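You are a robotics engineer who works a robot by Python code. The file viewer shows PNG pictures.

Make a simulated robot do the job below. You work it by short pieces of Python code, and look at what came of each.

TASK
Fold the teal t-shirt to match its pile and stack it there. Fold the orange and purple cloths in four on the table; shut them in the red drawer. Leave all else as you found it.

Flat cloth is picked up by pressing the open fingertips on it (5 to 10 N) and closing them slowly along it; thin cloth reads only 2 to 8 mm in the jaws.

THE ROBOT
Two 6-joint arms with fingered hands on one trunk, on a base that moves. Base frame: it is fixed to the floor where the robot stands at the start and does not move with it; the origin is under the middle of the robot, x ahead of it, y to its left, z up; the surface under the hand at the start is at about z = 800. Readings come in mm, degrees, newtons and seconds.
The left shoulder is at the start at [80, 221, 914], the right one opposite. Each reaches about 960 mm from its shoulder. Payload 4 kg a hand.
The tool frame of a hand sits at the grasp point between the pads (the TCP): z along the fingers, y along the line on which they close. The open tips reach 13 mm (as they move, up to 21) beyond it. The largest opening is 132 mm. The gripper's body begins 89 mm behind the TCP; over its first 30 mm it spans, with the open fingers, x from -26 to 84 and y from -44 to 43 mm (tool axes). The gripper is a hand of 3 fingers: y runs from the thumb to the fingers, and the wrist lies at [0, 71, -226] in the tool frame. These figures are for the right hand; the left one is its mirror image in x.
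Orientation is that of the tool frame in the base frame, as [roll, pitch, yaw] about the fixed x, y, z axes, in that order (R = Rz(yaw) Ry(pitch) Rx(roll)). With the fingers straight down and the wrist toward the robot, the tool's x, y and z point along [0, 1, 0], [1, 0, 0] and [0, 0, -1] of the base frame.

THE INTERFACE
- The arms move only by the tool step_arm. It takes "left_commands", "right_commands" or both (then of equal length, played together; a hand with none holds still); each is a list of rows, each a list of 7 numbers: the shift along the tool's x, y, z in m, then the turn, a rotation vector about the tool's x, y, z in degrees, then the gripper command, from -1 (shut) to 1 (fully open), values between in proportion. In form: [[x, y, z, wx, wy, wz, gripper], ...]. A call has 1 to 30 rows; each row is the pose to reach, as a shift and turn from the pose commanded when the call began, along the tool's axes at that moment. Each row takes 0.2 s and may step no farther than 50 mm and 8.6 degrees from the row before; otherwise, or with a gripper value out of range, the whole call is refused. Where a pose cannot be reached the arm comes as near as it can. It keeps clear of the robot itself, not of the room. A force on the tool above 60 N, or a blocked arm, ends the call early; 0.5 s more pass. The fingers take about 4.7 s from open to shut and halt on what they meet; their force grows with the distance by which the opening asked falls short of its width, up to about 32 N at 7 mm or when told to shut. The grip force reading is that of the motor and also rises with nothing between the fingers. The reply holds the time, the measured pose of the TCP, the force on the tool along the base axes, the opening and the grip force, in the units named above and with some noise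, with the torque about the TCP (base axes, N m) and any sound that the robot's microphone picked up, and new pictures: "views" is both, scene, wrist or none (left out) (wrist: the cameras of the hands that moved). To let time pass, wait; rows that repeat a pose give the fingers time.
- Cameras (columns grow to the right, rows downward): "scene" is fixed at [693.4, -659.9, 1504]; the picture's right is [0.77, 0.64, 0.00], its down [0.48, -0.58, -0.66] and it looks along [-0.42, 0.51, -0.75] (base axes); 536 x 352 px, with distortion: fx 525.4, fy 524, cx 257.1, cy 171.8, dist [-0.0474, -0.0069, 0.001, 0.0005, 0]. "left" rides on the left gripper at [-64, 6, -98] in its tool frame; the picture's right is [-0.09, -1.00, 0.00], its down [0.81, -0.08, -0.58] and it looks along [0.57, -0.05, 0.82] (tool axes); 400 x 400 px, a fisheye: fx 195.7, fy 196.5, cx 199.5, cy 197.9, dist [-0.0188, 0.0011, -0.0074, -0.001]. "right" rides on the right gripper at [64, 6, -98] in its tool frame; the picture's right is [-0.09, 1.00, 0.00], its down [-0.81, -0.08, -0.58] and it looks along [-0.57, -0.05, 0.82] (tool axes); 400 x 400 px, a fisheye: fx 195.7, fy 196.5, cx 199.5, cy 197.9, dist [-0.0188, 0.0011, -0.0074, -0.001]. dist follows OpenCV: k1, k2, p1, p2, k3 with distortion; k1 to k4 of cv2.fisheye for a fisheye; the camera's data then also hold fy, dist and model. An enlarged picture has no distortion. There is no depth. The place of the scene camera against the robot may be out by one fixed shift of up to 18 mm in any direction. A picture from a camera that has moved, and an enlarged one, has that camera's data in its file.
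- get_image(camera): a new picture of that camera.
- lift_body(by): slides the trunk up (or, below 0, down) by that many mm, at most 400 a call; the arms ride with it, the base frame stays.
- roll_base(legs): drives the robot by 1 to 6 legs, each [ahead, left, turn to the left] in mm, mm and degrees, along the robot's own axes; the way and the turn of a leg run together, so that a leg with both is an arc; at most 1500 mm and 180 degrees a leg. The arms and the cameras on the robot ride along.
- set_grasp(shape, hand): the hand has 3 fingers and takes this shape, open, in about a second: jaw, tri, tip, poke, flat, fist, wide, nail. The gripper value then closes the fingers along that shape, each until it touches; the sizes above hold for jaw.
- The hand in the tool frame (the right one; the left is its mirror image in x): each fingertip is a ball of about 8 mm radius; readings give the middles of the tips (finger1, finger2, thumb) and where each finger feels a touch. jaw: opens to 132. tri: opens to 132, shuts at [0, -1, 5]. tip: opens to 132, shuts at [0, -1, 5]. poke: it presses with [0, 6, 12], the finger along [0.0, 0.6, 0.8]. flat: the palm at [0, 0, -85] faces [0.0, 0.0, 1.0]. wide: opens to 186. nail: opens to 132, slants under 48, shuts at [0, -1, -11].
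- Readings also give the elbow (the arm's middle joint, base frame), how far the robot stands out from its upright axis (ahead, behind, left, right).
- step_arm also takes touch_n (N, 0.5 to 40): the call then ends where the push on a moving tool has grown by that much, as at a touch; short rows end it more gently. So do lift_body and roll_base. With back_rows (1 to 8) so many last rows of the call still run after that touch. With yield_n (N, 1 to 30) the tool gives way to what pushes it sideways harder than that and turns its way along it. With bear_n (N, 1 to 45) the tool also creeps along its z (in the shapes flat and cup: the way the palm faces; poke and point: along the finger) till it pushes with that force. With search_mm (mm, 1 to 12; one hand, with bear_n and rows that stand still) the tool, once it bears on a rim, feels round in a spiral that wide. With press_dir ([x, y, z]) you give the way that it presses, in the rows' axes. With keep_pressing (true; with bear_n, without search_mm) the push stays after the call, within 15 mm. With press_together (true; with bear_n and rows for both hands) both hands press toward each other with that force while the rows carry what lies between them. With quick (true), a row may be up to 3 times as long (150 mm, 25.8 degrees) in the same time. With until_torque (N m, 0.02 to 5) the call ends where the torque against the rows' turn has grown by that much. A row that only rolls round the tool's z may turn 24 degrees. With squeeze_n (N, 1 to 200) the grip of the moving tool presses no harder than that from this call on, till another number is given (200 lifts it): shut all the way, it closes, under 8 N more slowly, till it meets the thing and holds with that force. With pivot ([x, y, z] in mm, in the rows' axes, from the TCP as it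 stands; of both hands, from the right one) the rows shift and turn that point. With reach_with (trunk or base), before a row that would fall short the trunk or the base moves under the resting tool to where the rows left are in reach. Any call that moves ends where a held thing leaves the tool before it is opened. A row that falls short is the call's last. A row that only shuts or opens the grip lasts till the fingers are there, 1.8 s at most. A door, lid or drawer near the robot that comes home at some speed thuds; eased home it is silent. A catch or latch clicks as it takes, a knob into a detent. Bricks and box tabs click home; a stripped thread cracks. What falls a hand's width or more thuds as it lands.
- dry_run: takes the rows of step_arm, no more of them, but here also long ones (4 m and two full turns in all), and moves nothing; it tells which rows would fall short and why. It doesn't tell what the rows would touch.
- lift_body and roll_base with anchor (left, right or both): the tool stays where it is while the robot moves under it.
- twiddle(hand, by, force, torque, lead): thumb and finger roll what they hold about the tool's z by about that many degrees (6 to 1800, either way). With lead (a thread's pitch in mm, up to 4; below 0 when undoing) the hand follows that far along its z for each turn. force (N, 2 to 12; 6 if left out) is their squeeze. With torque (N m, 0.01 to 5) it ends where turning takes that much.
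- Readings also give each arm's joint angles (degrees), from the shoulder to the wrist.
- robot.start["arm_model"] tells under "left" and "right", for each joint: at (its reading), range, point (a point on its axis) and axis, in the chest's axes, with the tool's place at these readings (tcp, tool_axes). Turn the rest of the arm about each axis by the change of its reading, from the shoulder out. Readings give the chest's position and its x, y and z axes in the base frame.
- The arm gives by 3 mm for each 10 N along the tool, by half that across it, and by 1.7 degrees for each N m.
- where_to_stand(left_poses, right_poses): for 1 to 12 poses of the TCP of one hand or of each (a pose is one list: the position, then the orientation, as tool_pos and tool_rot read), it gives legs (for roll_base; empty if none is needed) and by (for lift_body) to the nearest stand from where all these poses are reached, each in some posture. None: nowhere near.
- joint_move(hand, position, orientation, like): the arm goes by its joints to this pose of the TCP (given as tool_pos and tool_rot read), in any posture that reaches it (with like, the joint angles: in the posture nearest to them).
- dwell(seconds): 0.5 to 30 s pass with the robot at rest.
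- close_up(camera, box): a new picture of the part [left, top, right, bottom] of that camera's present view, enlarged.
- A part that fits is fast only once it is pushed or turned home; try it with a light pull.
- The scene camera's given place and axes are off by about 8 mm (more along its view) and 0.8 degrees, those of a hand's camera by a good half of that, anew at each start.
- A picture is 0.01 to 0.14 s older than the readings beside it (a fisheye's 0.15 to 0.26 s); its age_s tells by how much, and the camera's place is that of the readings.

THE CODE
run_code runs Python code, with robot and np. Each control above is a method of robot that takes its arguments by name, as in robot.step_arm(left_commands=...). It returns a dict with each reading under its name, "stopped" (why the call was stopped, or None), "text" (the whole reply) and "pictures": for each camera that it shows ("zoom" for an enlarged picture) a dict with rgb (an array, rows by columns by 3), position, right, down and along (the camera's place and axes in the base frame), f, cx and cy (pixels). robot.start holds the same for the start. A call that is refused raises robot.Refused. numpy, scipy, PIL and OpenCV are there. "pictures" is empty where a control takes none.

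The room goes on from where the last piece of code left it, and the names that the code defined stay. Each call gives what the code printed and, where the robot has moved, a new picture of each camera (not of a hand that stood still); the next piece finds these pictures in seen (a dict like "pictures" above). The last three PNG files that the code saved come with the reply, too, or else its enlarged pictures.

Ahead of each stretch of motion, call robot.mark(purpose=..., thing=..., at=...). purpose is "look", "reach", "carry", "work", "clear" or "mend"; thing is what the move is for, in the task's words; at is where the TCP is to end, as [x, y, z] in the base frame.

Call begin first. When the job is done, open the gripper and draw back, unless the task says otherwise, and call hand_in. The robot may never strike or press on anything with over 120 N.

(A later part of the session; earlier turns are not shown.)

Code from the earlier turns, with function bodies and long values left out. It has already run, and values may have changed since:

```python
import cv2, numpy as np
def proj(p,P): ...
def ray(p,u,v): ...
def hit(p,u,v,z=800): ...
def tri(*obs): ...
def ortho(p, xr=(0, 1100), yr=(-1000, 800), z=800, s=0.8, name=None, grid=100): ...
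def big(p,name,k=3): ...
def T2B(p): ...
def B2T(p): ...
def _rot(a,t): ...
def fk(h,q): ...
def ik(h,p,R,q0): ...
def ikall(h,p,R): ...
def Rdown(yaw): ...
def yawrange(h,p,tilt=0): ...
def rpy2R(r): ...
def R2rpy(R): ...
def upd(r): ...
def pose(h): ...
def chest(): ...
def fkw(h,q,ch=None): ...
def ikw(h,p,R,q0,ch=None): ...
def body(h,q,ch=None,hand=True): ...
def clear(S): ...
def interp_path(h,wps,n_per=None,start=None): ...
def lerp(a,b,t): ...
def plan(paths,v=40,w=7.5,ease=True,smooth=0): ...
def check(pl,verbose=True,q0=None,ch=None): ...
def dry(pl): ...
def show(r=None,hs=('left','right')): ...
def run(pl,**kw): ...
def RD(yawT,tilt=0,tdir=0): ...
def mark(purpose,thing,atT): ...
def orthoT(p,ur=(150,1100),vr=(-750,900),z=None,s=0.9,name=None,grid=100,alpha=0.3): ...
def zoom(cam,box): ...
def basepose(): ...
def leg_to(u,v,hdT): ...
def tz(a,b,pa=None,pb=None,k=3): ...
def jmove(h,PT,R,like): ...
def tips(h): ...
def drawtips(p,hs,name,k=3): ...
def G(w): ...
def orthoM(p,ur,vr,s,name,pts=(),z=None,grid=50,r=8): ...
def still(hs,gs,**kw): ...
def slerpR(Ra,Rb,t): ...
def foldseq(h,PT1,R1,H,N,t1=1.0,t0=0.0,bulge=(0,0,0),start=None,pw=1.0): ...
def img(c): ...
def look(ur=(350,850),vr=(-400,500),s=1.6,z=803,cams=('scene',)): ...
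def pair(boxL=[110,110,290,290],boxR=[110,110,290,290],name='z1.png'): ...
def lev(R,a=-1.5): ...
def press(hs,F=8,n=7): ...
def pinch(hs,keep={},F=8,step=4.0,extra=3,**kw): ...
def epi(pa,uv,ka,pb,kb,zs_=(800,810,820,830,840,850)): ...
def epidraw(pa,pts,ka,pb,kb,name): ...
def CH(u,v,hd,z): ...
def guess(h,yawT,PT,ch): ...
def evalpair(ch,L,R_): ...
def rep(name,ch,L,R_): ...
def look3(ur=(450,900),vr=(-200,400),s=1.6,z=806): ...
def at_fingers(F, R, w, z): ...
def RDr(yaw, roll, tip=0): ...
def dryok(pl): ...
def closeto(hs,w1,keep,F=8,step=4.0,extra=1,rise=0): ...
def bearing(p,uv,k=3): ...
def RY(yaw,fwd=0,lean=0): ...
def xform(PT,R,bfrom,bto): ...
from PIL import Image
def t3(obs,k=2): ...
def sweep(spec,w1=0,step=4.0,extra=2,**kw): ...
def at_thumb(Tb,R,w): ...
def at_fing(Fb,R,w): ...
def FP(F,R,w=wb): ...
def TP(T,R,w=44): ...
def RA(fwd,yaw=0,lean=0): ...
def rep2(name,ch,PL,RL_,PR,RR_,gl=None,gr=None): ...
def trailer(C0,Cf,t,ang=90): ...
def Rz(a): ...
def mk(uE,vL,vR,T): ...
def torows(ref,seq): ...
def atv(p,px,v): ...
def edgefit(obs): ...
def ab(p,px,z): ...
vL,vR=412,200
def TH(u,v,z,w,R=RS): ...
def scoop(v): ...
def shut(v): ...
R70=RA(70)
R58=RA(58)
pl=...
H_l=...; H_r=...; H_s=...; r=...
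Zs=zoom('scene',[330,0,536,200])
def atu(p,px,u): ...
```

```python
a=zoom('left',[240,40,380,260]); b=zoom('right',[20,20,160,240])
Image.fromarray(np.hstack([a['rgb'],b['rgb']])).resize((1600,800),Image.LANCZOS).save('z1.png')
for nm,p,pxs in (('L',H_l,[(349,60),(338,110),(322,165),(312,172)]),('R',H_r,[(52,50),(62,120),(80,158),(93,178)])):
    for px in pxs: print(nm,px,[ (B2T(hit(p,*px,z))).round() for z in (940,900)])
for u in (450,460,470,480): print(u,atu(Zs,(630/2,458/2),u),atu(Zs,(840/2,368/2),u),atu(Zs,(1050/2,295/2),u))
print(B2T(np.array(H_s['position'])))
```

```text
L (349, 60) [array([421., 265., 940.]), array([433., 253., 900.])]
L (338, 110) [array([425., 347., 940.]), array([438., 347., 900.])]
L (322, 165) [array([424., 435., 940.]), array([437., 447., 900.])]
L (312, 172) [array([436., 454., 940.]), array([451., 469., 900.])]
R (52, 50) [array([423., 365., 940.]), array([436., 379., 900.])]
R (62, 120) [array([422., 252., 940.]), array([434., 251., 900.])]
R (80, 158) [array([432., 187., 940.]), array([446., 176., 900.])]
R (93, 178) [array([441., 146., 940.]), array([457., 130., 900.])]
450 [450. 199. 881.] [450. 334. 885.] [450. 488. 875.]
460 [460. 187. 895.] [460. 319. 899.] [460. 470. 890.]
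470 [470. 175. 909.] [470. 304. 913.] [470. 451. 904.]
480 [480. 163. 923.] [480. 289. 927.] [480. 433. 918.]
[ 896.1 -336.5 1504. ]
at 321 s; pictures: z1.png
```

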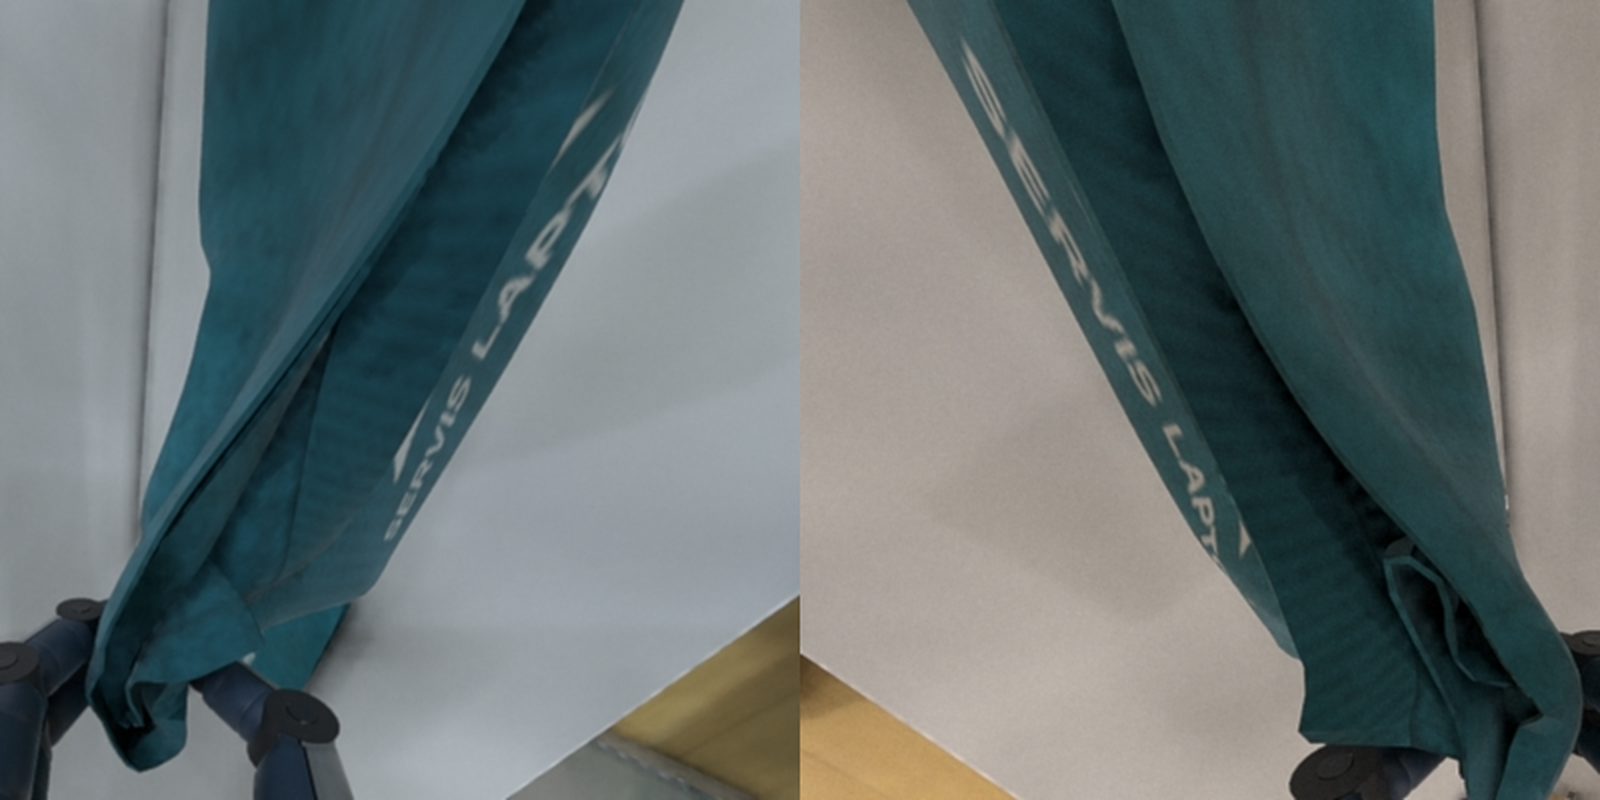

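```python
VL,VR=729,517
for b in [(140,478,3),(160,478,3),(170,465,6)]:
    ch=CH(*b,1560); print(b)
    for nm,u,z,t in [('pre',467,1130,58),('touch',467,1109,58),('P1',550,1080,48),('P2',655,1010,33),('P3',730,935,20)]:
        rep2(' '+nm,ch,(u,VL,z),RA(t,0,4),(u,VR,z),RA(t,0,4))
    ch=CH(*b,1490)
    for nm,u,z,t in [('P4',748,866,15),('brush',800,868,25),('brush',860,872,38)]:
        rep2(' '+nm,ch,(u,VL,z),RA(t,0,4),(u,VR,z),RA(t,0,4))
print(B2T(RA(20,0,4)[:,2]*100))
```

```text
(140, 478, 3)
 pre err 4 0 aa 29 tab 325 wL 40 wR 796 wB 647 qL [  4. -44. 147.  -2. -84.  -8.] qR [ -68.  -16.  133.  -16. -106.   66.]
 touch err 0 0 aa 28 tab 325 wL 40 wR 789 wB 649 qL [  4. -44. 144.  -2. -82.  -8.] qR [ -68.  -17.  130.  -16. -103.   67.]
 P1 err 0 0 aa 28 tab 313 wL 42 wR 846 wB 552 qL [   0.  -23.  133.   -4. -102.   -4.] qR [ -47.   -8.  121.   -4. -105.   49.]
 P2 err 0 0 aa 28 tab 264 wL 43 wR 887 wB 403 qL [  -1.    1.  104.   -5. -112.   -3.] qR [ -30.    8.   95.    8. -107.   35.]
 P3 err 0 0 aa 28 tab 202 wL 44 wR 895 wB 275 qL [  -2.   22.   65.   -4. -107.   -1.] qR [ -23.   28.   55.   12. -100.   26.]
 P4 err 0 0 aa 28 tab 136 wL 44 wR 897 wB 237 qL [  -2.   29.   53.   -4. -108.   -0.] qR [-21.  37.  41.  14. -99.  23.]
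 brush err 0 0 aa 28 tab 131 wL 44 wR 898 wB 226 qL [ -2.  32.  49.  -4. -96.  -0.] qR [-21.  40.  35.  10. -87.  22.]
 brush err 0 0 aa 28 tab 120 wL 43 wR 900 wB 218 qL [ -2.  35.  42.  -4. -79.  -0.] qR [-21.  46.  22.   5. -68.  22.]
(160, 478, 3)
 pre err 11 0 aa 31 tab 323 wL 40 wR 788 wB 647 qL [  6. -49. 147.  -1. -79. -10.] qR [ -72.  -17.  133.  -17. -107.   70.]
 touch err 0 0 aa 28 tab 325 wL 40 wR 781 wB 649 qL [  6. -49. 146.  -1. -79.  -9.] qR [ -72.  -18.  131.  -17. -103.   71.]
 P1 err 0 0 aa 28 tab 313 wL 42 wR 835 wB 552 qL [   0.  -26.  135.   -4. -101.   -5.] qR [ -50.  -10.  123.   -4. -105.   52.]
 P2 err 0 0 aa 28 tab 264 wL 43 wR 885 wB 403 qL [  -1.   -2.  107.   -5. -112.   -3.] qR [ -32.    6.   98.    8. -107.   37.]
 P3 err 0 0 aa 28 tab 202 wL 44 wR 894 wB 275 qL [  -2.   18.   71.   -4. -109.   -1.] qR [ -24.   24.   61.   13. -102.   27.]
 P4 err 0 0 aa 28 tab 136 wL 44 wR 896 wB 237 qL [  -2.   25.   60.   -4. -110.   -1.] qR [ -22.   32.   49.   14. -102.   25.]
 brush err 0 0 aa 28 tab 131 wL 44 wR 897 wB 226 qL [ -2.  27.  56.  -4. -99.  -1.] qR [-22.  34.  45.  10. -91.  23.]
 brush err 0 0 aa 28 tab 120 wL 43 wR 898 wB 218 qL [ -2.  30.  51.  -4. -83.  -0.] qR [-21.  37.  38.   5. -75.  23.]
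(170, 465, 6)
 pre err 10 0 aa 31 tab 321 wL 39 wR 783 wB 647 qL [ 10. -48. 147.   1. -80. -16.] qR [ -74.  -16.  133.  -18. -109.   74.]
 touch err 0 0 aa 28 tab 323 wL 40 wR 775 wB 649 qL [  9. -48. 145.   1. -79. -15.] qR [ -74.  -17.  130.  -18. -105.   75.]
 P1 err 0 0 aa 28 tab 313 wL 42 wR 821 wB 552 qL [   0.  -26.  135.   -3. -101.   -7.] qR [ -51.  -11.  124.   -5. -105.   56.]
 P2 err 0 0 aa 28 tab 264 wL 43 wR 876 wB 403 qL [  -3.   -2.  107.   -5. -112.   -4.] qR [ -32.    4.  100.    8. -107.   40.]
 P3 err 0 0 aa 28 tab 202 wL 44 wR 885 wB 275 qL [  -4.   18.   70.   -5. -108.   -2.] qR [ -23.   21.   66.   13. -103.   29.]
 P4 err 0 0 aa 28 tab 136 wL 44 wR 888 wB 237 qL [  -4.   26.   59.   -5. -110.   -2.] qR [ -21.   28.   55.   15. -104.   27.]
 brush err 0 0 aa 28 tab 131 wL 44 wR 888 wB 226 qL [ -4.  28.  56.  -4. -99.  -2.] qR [-20.  30.  52.  10. -94.  25.]
 brush err 0 0 aa 28 tab 120 wL 43 wR 889 wB 218 qL [ -4.  30.  50.  -4. -83.  -1.] qR [-20.  33.  46.   5. -79.  25.]
[ 34.2   6.6 -93.7]
at 321 s; pictures: none, as the robot has not moved
```

```python
mark('carry','teal t-shirt',[467,VL,1135])
r=upd(robot.roll_base(legs=[leg_to(142,468,3)])); show(r)
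R58=RA(60,0,2)
pl=plan({'left':[(T2B([520,700,1150]),R58,-1),(T2B([470,VL,1132]),R58,-1)],'right':[(T2B([520,700-212,1150]),R58,-1),(T2B([470,VR,1132]),R58,-1)]},v=22,smooth=2)
check(pl)
if dryok(pl):
    r=run(pl); show(r); I_l=img('left'); I_r=img('right'); pair([0,0,400,400],[0,0,400,400])
    orthoT(I_l,ur=(380,900),vr=(420,850),s=1.8,name='o1.png',grid=50,z=831,alpha=0.2); orthoT(I_r,ur=(380,900),vr=(400,830),s=1.8,name='o2.png',grid=50,z=831,alpha=0.2)
```

```text
left T [ 664.2  612.1 1170.4] yaw 1 z [ 85.   1. -53.] F [-0.8  0.1  0.3] w 0.0 gf 32.0 q [ -18.   -5.  130.   -5. -108.   14.]
right T [ 665.6  400.4 1169.5] yaw 1 z [ 85.   1. -53.] F [2.9 0.7 2.2] w 0.0 gf 32.4 q [ -25.   -4.  129.   -8. -109.   23.]
t 323.9 chestT [ 145.5  469.  1559.6] base [310.6, 378.6, -20.4]
left rows 12 ikerr 4.3 jump 5 clear {'table': 319, 'wallL': 33, 'wallR': 1191, 'wallB': 463} 
   qmin [ -18.  -46.  132.   -5. -108.  -17.] qmax [ 14.  -7. 147.   4. -81.  13.] end [ 14. -46. 147.   4. -81. -17.]
right rows 12 ikerr 0.0 jump 5 clear {'table': 315, 'wallL': 215, 'wallR': 797, 'wallB': 462} 
   qmin [ -71.  -14.  130.  -19. -109.   25.] qmax [ -27.   -5.  134.   -9. -107.   66.] end [ -71.  -14.  131.  -19. -108.   66.]
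   arm-arm 27
left hand would fall short: row 9, 10, 11, 12 (row 9: joint 3 at its end (1 is at the shoulder); short by 11.0 mm and 0.0 degrees; no clear posture reaches the last pose from here; it does with the base 0.0 mm ahead and 100.0 to the left; it does with the tool turned by [7.0, -3.0, 13.0] degrees about the base axes; with reach_with the robot looks for a place from which the rows are in reach)
left fingertips at the last pose, as now bent (base frame): [[722.0, 472.0, 1137.0], [732.0, 494.0, 1137.0], [716.0, 488.0, 1121.0]]
right fingertips at the last pose, as now bent (base frame): [[650.0, 299.0, 1138.0], [641.0, 277.0, 1138.0], [635.0, 293.0, 1122.0]]
at 325 s; pictures: scene, right, left
```

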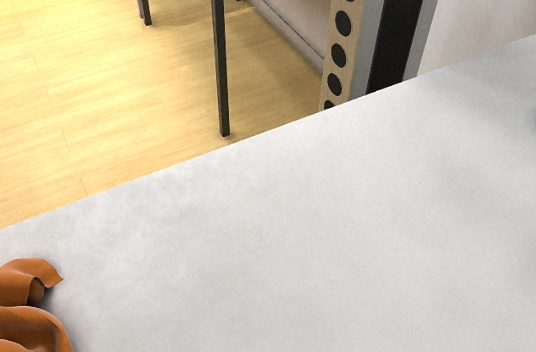

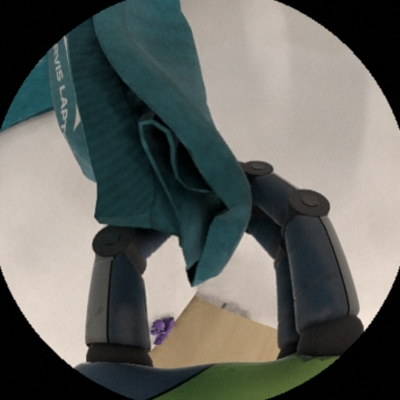

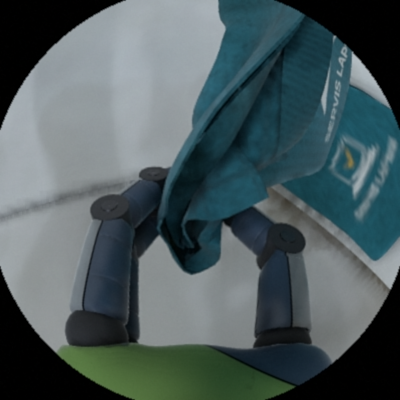

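```python
I_l=img('left'); I_r=img('right')
orthoT(I_l,ur=(420,900),vr=(420,850),s=1.8,name='o1.png',grid=50,z=831,alpha=0.2); orthoT(I_r,ur=(420,900),vr=(400,830),s=1.8,name='o2.png',grid=50,z=831,alpha=0.2)
for T,u,z in [(54,478,1124),(56,480,1126),(52,482,1122)]:
    R58=RA(T,0,2)
    pl=plan({'left':[(T2B([535,700,1146]),RA(57,0,2),-1),(T2B([u,VL,z]),R58,-1)],'right':[(T2B([535,700-212,1146]),RA(57,0,2),-1),(T2B([u,VR,z]),R58,-1)]},v=22,smooth=2)
    print(T,u,z); check(pl); print(dryok(pl))
```

```text
54 478 1124
left rows 12 ikerr 0.6 jump 4 clear {'table': 318, 'wallL': 34, 'wallR': 1191, 'wallB': 462} 
   qmin [ -18.  -40.  131.   -5. -108.  -13.] qmax [ 10.  -7. 147.   1. -93.  13.] end [ 10. -40. 147.   1. -93. -13.]
right rows 12 ikerr 0.0 jump 4 clear {'table': 315, 'wallL': 215, 'wallR': 811, 'wallB': 461} 
   qmin [ -65.  -12.  130.  -14. -111.   25.] qmax [ -27.   -5.  133.   -9. -109.   63.] end [ -65.  -12.  130.  -13. -111.   63.]
   arm-arm 27
left hand would fall short: row 11, 12 (row 11: joint 3 at its end (1 is at the shoulder); short by 9.0 mm and 0.0 degrees; no clear posture reaches the last pose from here; it does with the base 0.0 mm ahead and 100.0 to the left; it does with the tool turned by [10.0, 7.0, 9.0] degrees about the base axes; with reach_with the robot looks for a place from which the rows are in reach)
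left fingertips at the last pose, as now bent (base frame): [[730.0, 468.0, 1128.0], [740.0, 491.0, 1128.0], [723.0, 485.0, 1113.0]]
right fingertips at the last pose, as now bent (base frame): [[657.0, 296.0, 1129.0], [648.0, 274.0, 1129.0], [641.0, 291.0, 1114.0]]
False
56 480 1126
left rows 12 ikerr 0.0 jump 4 clear {'table': 318, 'wallL': 34, 'wallR': 1191, 'wallB': 462} 
   qmin [ -18.  -41.  131.   -5. -108.  -14.] qmax [ 11.  -7. 147.   2. -90.  13.] end [ 11. -41. 147.   2. -90. -14.]
right rows 12 ikerr 0.0 jump 4 clear {'table': 315, 'wallL': 215, 'wallR': 808, 'wallB': 461} 
   qmin [ -66.  -13.  130.  -15. -109.   25.] qmax [ -27.   -5.  133.   -9. -109.   63.] end [ -66.  -13.  130.  -15. -109.   63.]
   arm-arm 27
left hand would fall short: row 12 (row 12: joint 3 at its end (1 is at the shoulder); short by 13.0 mm and 0.0 degrees; no clear posture reaches the last pose from here; it does with the base 0.0 mm ahead and 100.0 to the left; it does with the tool turned by [8.0, -4.0, 12.0] degrees about the base axes; with reach_with the robot looks for a place from which the rows are in reach)
left fingertips at the last pose, as now bent (base frame): [[732.0, 468.0, 1130.0], [741.0, 490.0, 1131.0], [725.0, 484.0, 1115.0]]
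right fingertips at the last pose, as now bent (base frame): [[659.0, 295.0, 1131.0], [650.0, 273.0, 1131.0], [643.0, 290.0, 1116.0]]
False
52 482 1122
left rows 12 ikerr 0.0 jump 4 clear {'table': 318, 'wallL': 34, 'wallR': 1191, 'wallB': 462} 
   qmin [ -18.  -37.  131.   -5. -108.  -12.] qmax [  9.  -7. 147.   1. -97.  13.] end [  9. -37. 147.   1. -97. -12.]
right rows 12 ikerr 0.0 jump 4 clear {'table': 315, 'wallL': 215, 'wallR': 815, 'wallB': 461} 
   qmin [ -63.  -12.  130.  -14. -112.   25.] qmax [ -27.   -5.  133.   -9. -109.   62.] end [ -63.  -11.  130.  -11. -112.   62.]
   arm-arm 27
True
at 325 s; pictures: scene, o1.png, o2.png
```

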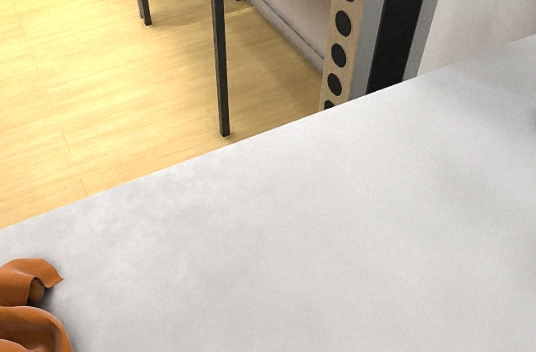

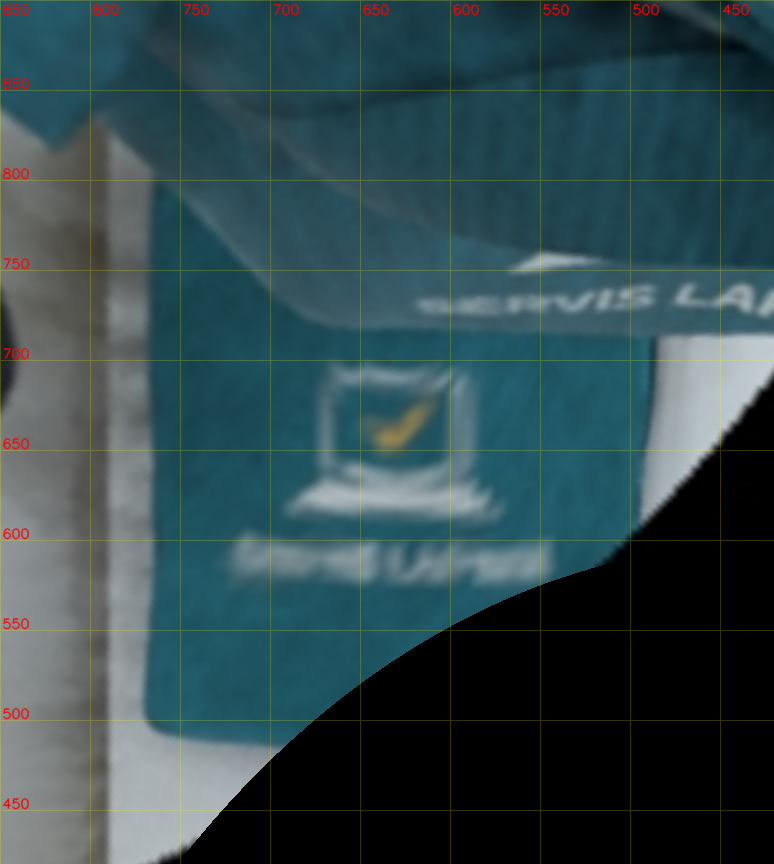

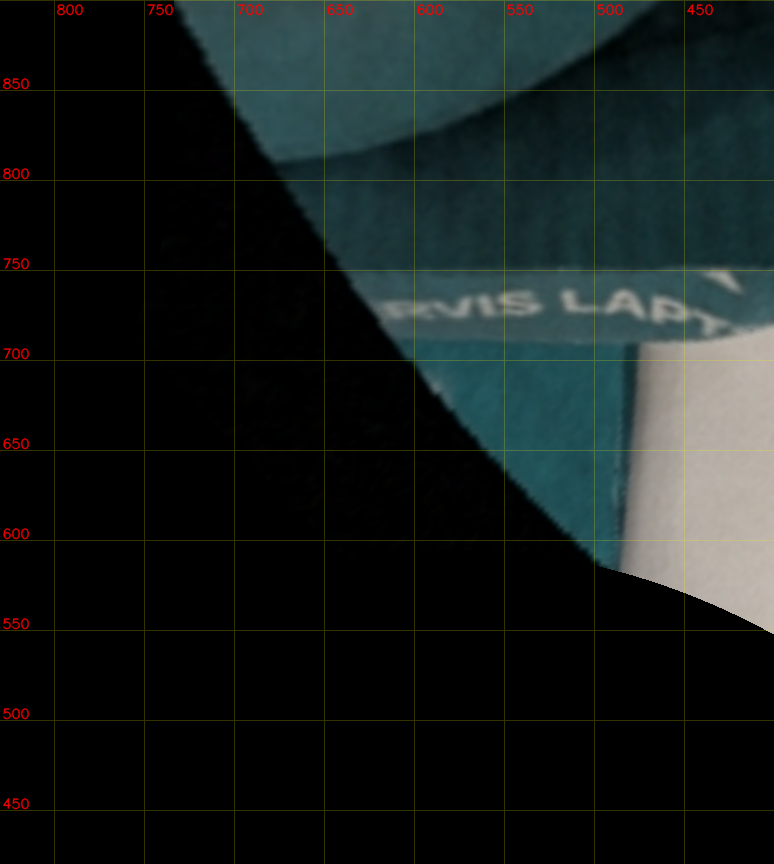

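```python
r=run(pl); show(r); I_l=img('left'); I_r=img('right')
orthoT(I_l,ur=(380,800),vr=(420,850),s=1.8,name='o1.png',grid=50,z=835,alpha=0.2); orthoT(I_r,ur=(380,800),vr=(400,830),s=1.8,name='o2.png',grid=50,z=835,alpha=0.2)
a=zoom('left',[230,60,380,280]); b=zoom('right',[20,60,170,280])
Image.fromarray(np.hstack([a['rgb'],b['rgb']])).resize((1600,800),Image.LANCZOS).save('z1.png')
```

```text
left T [ 482.4  729.5 1120.6] yaw -2 z [ 79.   2. -62.] F [-1.1  0.5  0.3] w 0.0 gf 31.9 q [  9. -38. 147.   0. -97. -12.]
right T [ 482.4  518.  1122.2] yaw -3 z [ 79.   2. -61.] F [2.6 0.5 2.7] w 0.0 gf 32.3 q [ -64.  -11.  130.  -11. -112.   62.]
t 328.8 chestT [ 144.6  470.1 1559.6] base [310.6, 378.6, -20.4]
at 331 s; pictures: scene, right, left, o1.png, o2.png, z1.png
```

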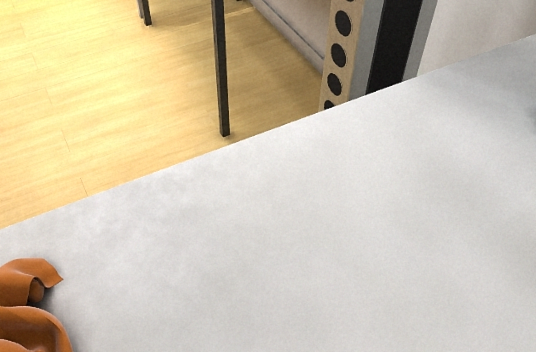

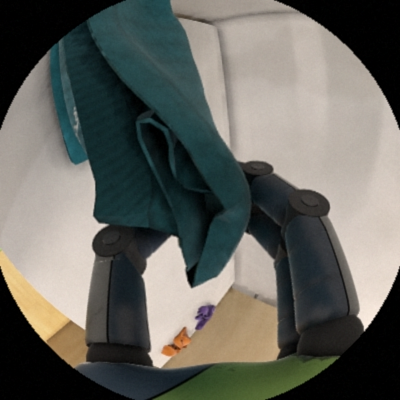

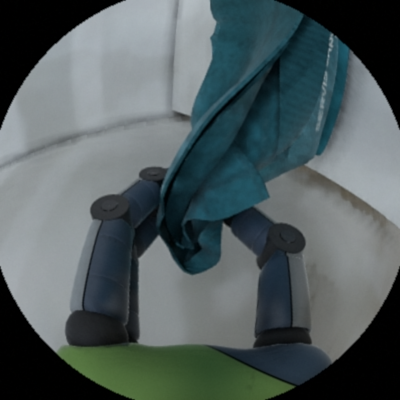

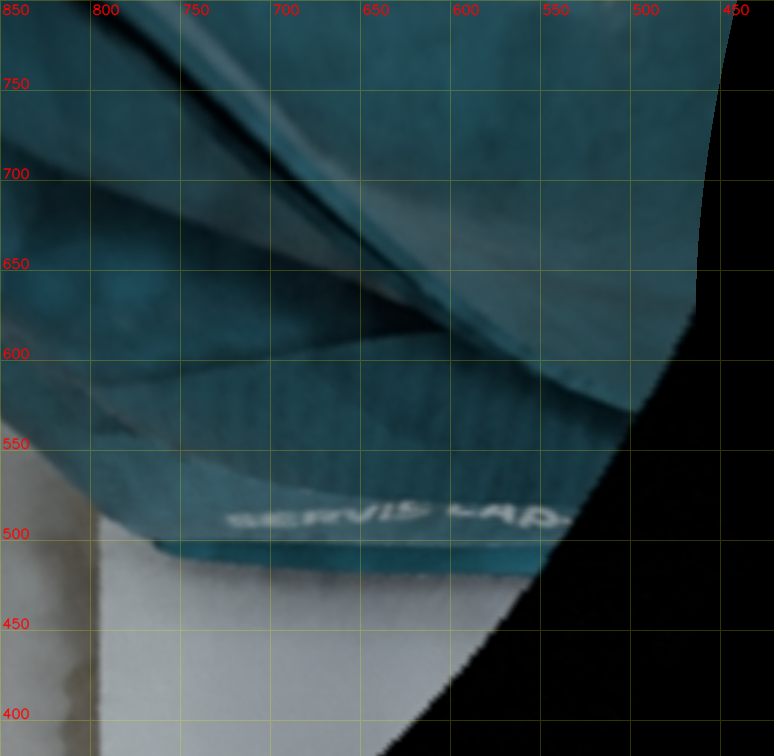

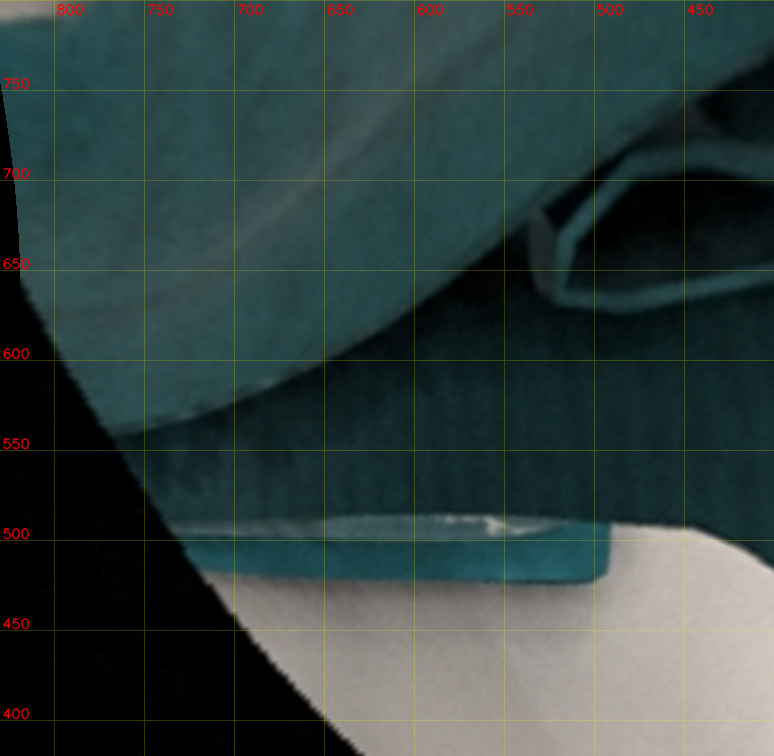

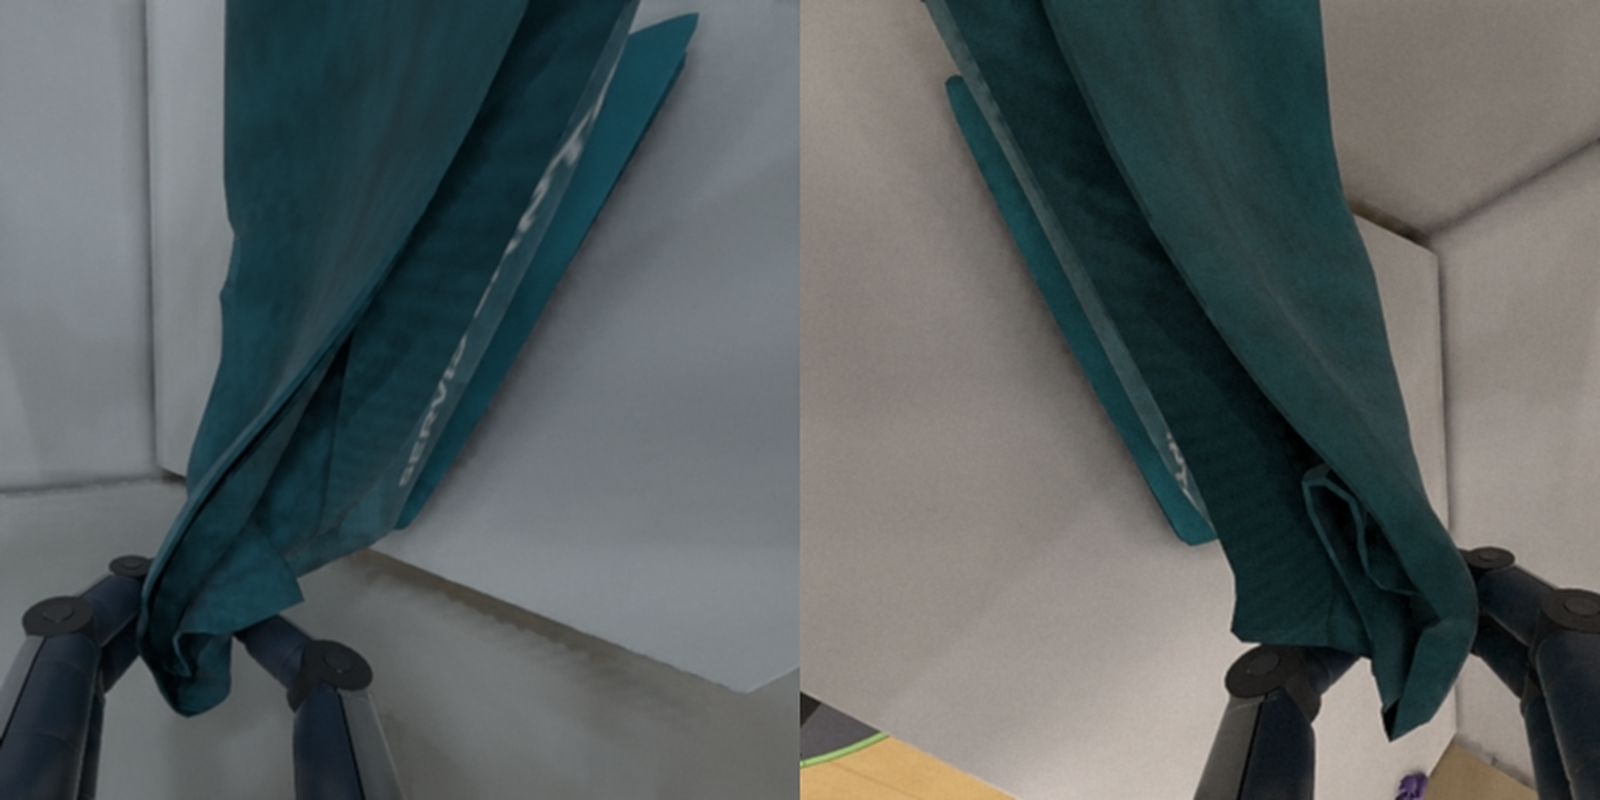

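```python
def both(wps,**kw):
    return plan({h:[(T2B([u,v,z]),RA(t,0,2),g) for u,z,t,g in wps] for h,v in (('left',VL),('right',VR))},**kw)
mark('carry','teal t-shirt',[728,VL,930])
pl=both([(480,1098,52,-1),(520,1082,50,-1),(575,1060,45,-1),(660,1003,33,-1),(728,930,20,-1)],v=20,w=4,smooth=1)
check(pl)
if dryok(pl):
    r=run(pl); show(r); pair([0,0,400,400],[0,0,400,400]); J_l=img('left'); J_r=img('right')
    orthoT(J_l,ur=(420,900),vr=(420,850),s=1.8,name='o1.png',grid=50,z=840,alpha=0.2); orthoT(J_r,ur=(420,900),vr=(400,830),s=1.8,name='o2.png',grid=50,z=840,alpha=0.2)
```

```text
left rows 18 ikerr 0.0 jump 7 clear {'table': 197, 'wallL': 34, 'wallR': 1252, 'wallB': 277} 
   qmin [   0.  -38.   66.   -3. -111.  -12.] qmax [  9.  20. 145.   0. -94.  -3.] end [   0.   20.   66.   -3. -107.   -3.]
right rows 18 ikerr 0.0 jump 8 clear {'table': 197, 'wallL': 214, 'wallR': 811, 'wallB': 277} 
   qmin [ -63.  -12.   53.  -11. -110.   28.] qmax [-25.  29. 129.  11. -99.  62.] end [-25.  29.  53.  11. -99.  28.]
   arm-arm 27
left T [729.5 728.1 930.6] yaw -1 z [ 34.   3. -94.] F [-0.   0.5 -1. ] w 0.0 gf 32.3 q [   0.   20.   68.   -3. -108.   -3.]
right T [728.3 516.4 929.8] yaw -1 z [ 34.   3. -94.] F [0.4 0.3 1.3] w 0.0 gf 32.2 q [ -25.   28.   55.   11. -100.   28.]
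t 335.7 chestT [ 148.4  470.7 1559.6] base [310.6, 378.6, -20.4]
at 338 s; pictures: scene, right, left, z1.png, o1.png, o2.png
```

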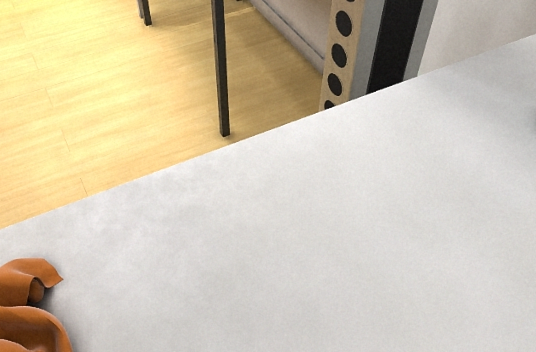

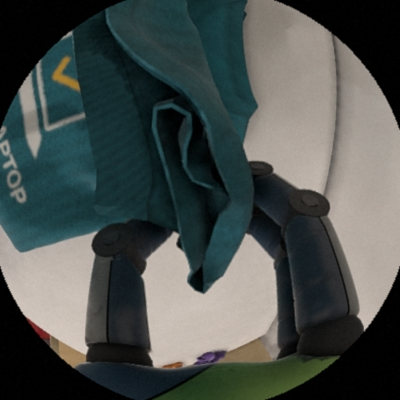

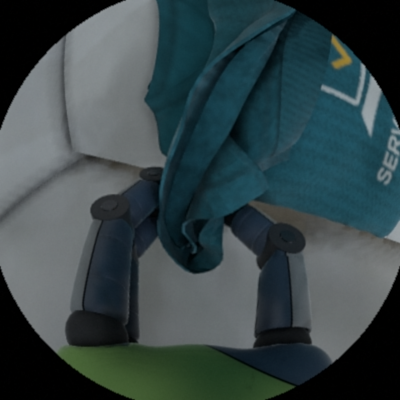

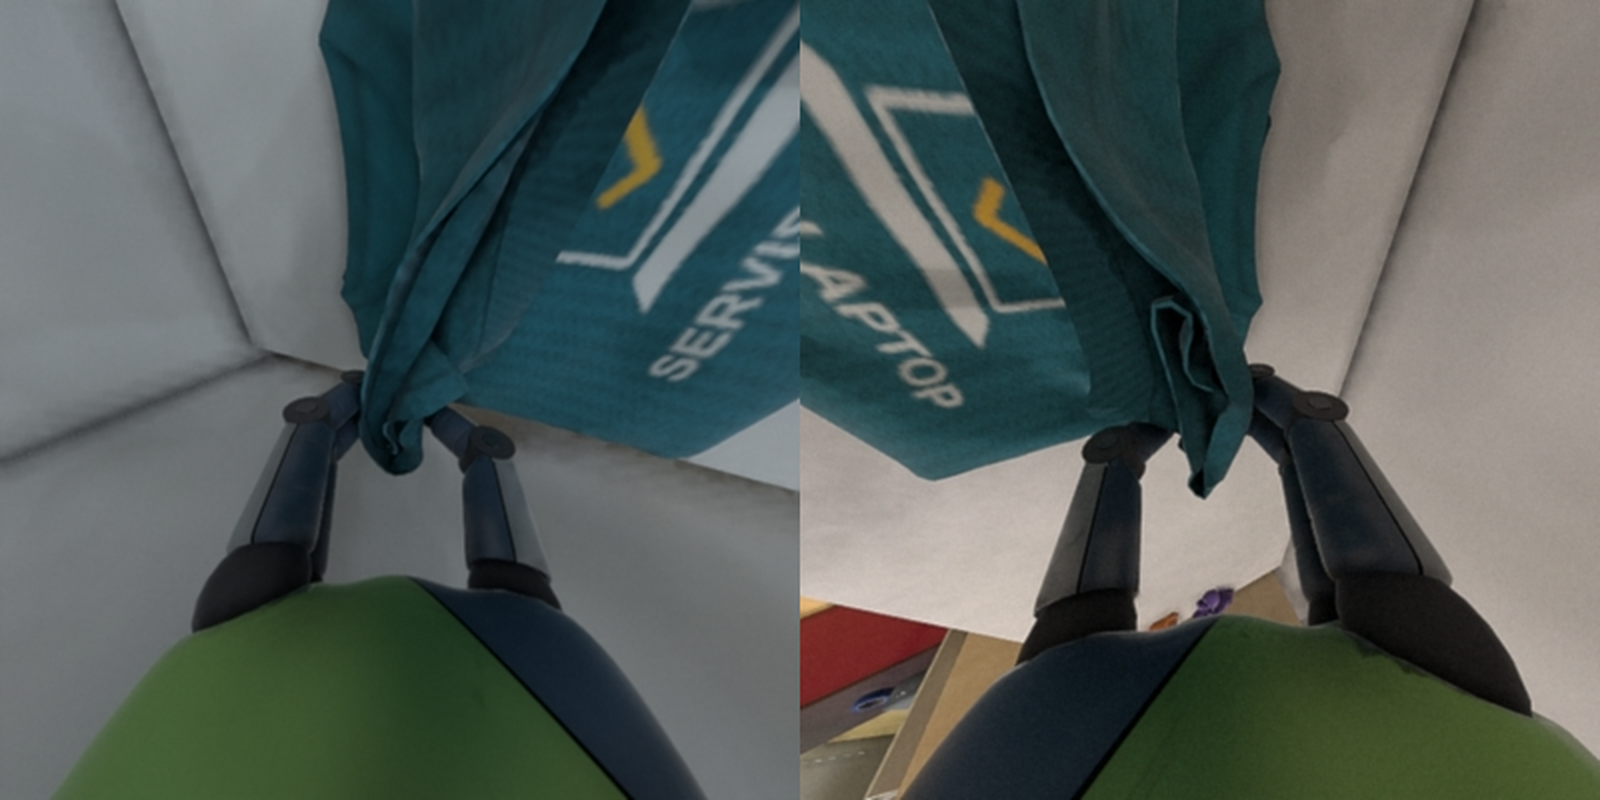

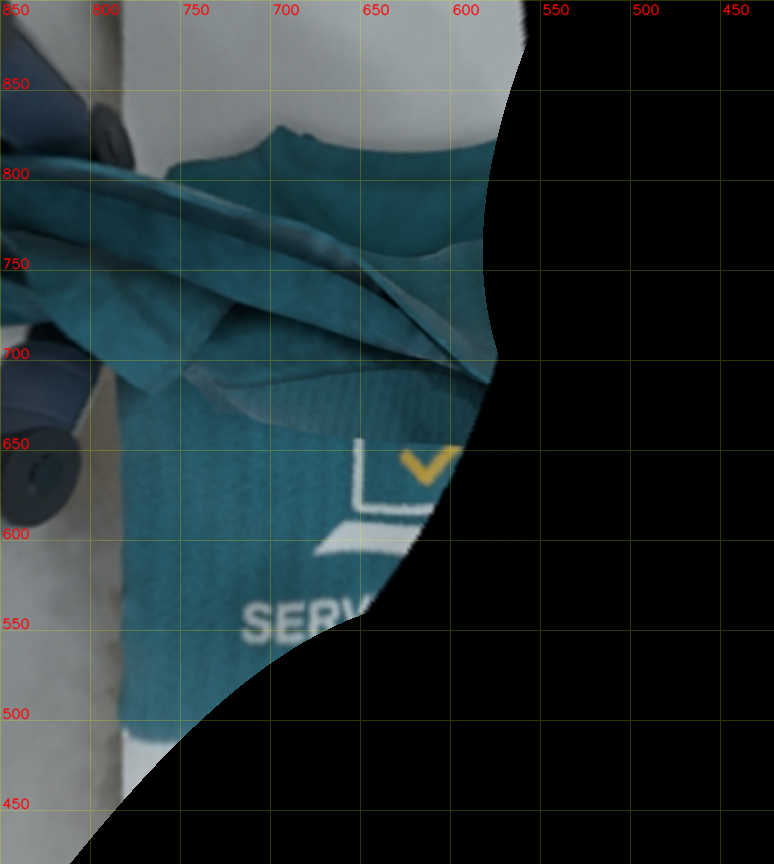

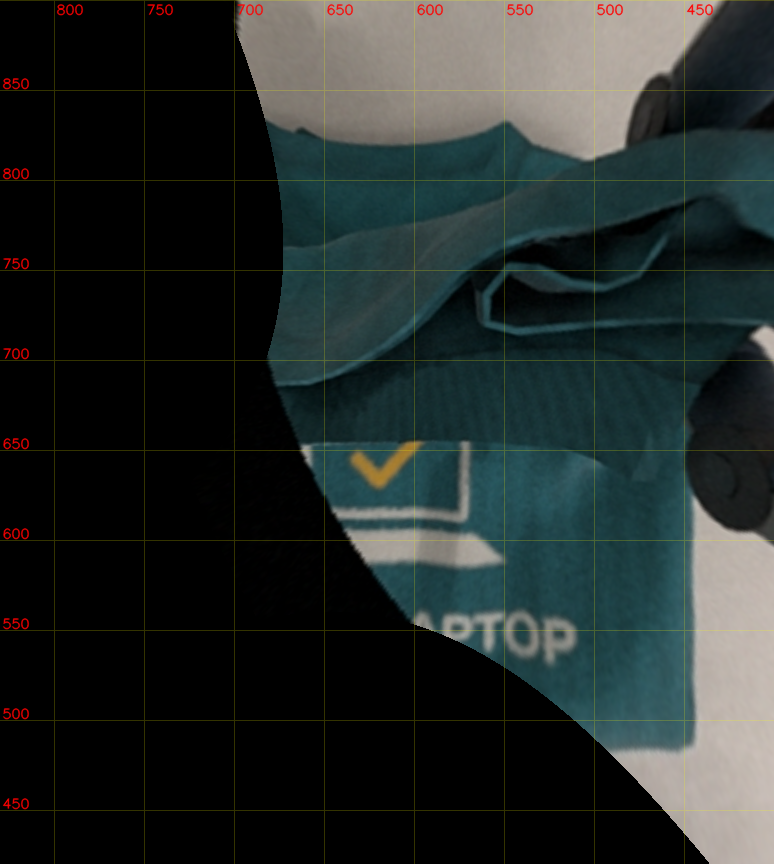

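```python
mark('carry','teal t-shirt',[750,VL+7,866])
VL+=7; VR+=7
r=run(both([(740,922,17,-1)],v=10)); r=upd(robot.lift_body(by=-55)); show(r)
pl=both([(752,866,14,-1)],v=8); r=run(pl); show(r); pair([0,0,400,400],[0,0,400,400])
```

```text
left T [740.7 735.4 870.7] yaw -1 z [ 30.   3. -95.] F [1.7 0.7 5.4] w 0.0 gf 31.8 q [   1.   24.   60.   -4. -107.   -4.]
right T [741.3 524.4 869.4] yaw -1 z [ 30.   3. -95.] F [2.8 1.1 5.6] w 0.0 gf 32.3 q [-25.  34.  43.  12. -97.  27.]
t 341.5 chestT [ 147.1  470.4 1505. ] base [310.6, 378.6, -20.4]
left T [750.4 736.1 866.8] yaw -1 z [ 23.   3. -97.] F [-3.6  0.1  8.9] w 0.0 gf 31.8 q [   1.   30.   49.   -4. -106.   -4.]
right T [751.  523.9 865.3] yaw -1 z [ 24.   3. -97.] F [-1.4  1.2  5.8] w 0.0 gf 32.5 q [-24.  43.  26.  13. -92.  24.]
t 342.9 chestT [ 145.5  470.1 1504.9] base [310.4, 378.7, -20.4]
at 344 s; pictures: scene, right, left, z1.png
```

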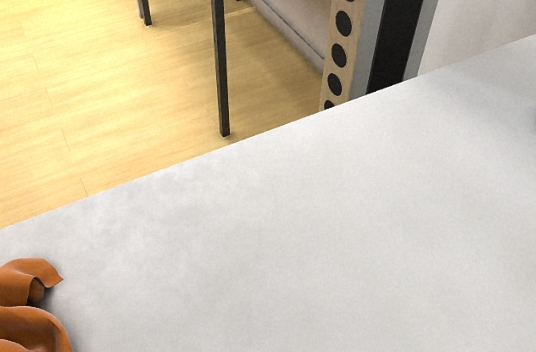

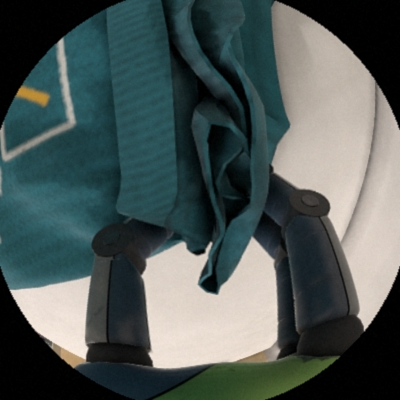

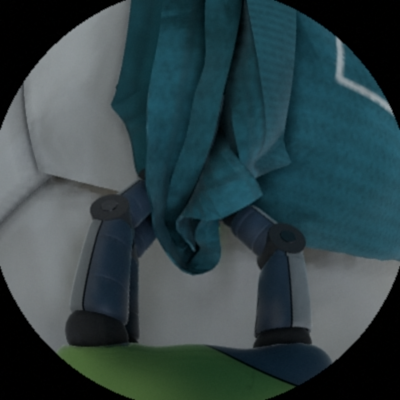

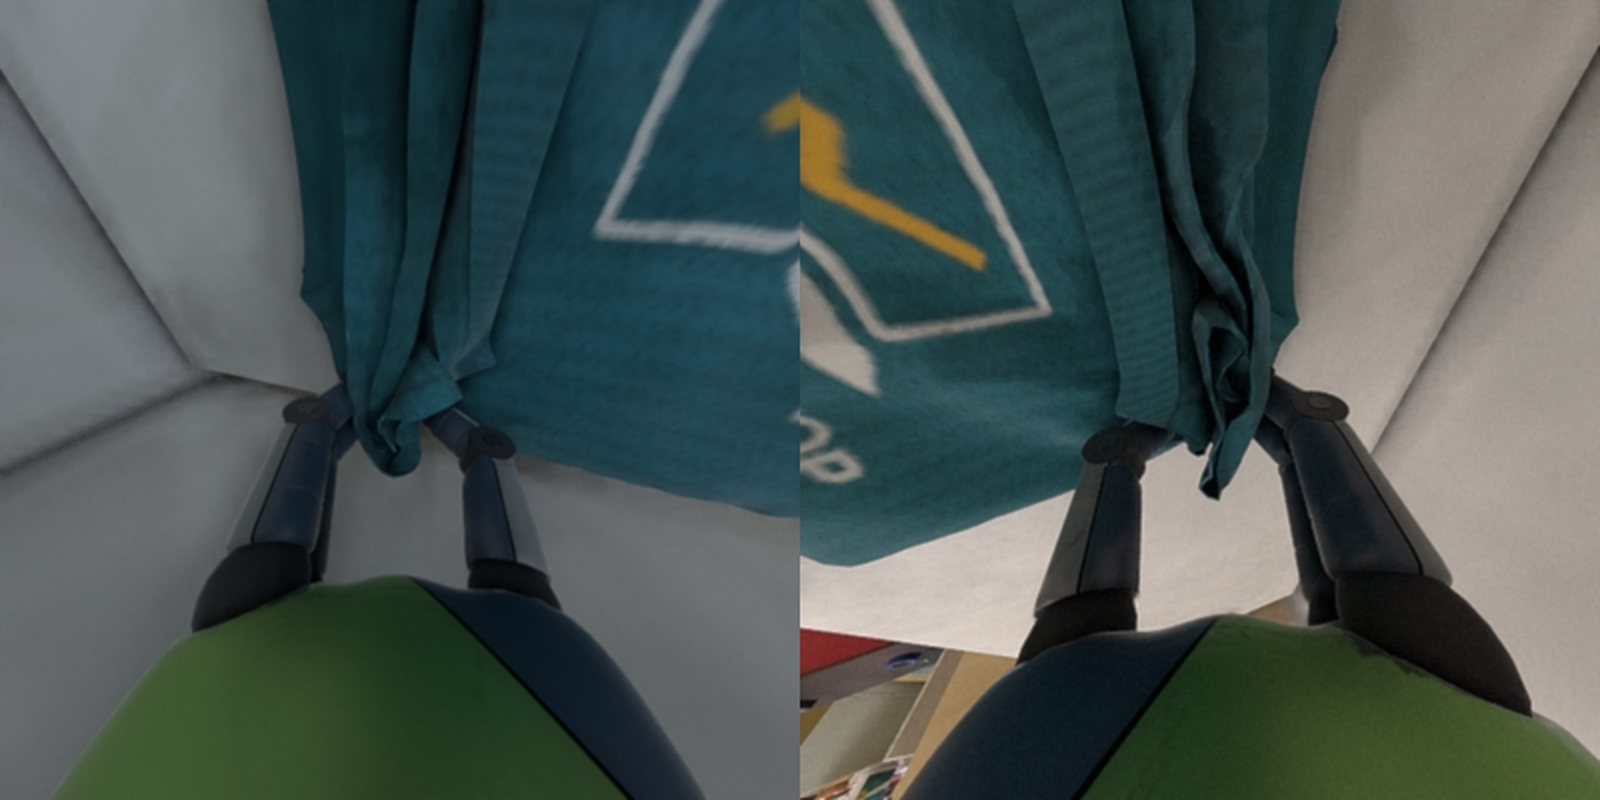

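```python
def thumbs(wps,lean=2):
    return {h:[(T2B(at_thumb([u,v,z],RA(t,0,lean),w)),RA(t,0,lean),G(w)) for u,z,t,w in wps] for h,v in (('left',VL),('right',VR))}
print([B2T(t) for t in tips('left')])
wps=[(743,868,15,0),(743,871,16,6)]+[(743+k*0.7,872,16+k*1.5,6+5.5*k) for k in range(1,9)]+[(749,872,28,50)]
pl=thumbs(wps); check(pl); mark('clear','teal t-shirt',B2T(pl['left'][-1][0]))
r=run(pl); show(r); pair([0,0,400,400],[0,0,400,400])
```

```text
[array([760.5, 724.3, 862.1]), array([762.3, 747.1, 863.8]), array([741.9, 736.3, 861.3])]
left rows 11 ikerr 0.0 jump 3 clear {'table': 144, 'wallL': 29, 'wallR': 1302, 'wallB': 234} 
   qmin [   1.   23.   53.   -3. -107.   -4.] qmax [   1.   29.   65.   -3. -100.   -3.] end [   1.   23.   65.   -3. -100.   -4.]
right rows 11 ikerr 0.0 jump 7 clear {'table': 144, 'wallL': 209, 'wallR': 890, 'wallB': 234} 
   qmin [-25.  32.  33.   7. -96.  25.] qmax [-24.  40.  50.  13. -92.  27.] end [-25.  32.  50.   7. -92.  27.]
   arm-arm 28
left T [777.2 735.5 888.2] yaw -1 z [ 47.   3. -88.] F [-0.3  0.1 -0.1] w 49.7 gf 0.1 q [   1.   22.   66.   -3. -100.   -3.]
right T [777.3 522.4 889.3] yaw -1 z [ 46.   3. -88.] F [ 0.7 -0.1  1.9] w 49.1 gf 0.1 q [-25.  31.  51.   7. -93.  27.]
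t 346.9 chestT [ 148.4  470.7 1504.9] base [310.6, 378.6, -20.4]
at 347 s; pictures: scene, right, left, z1.png
```

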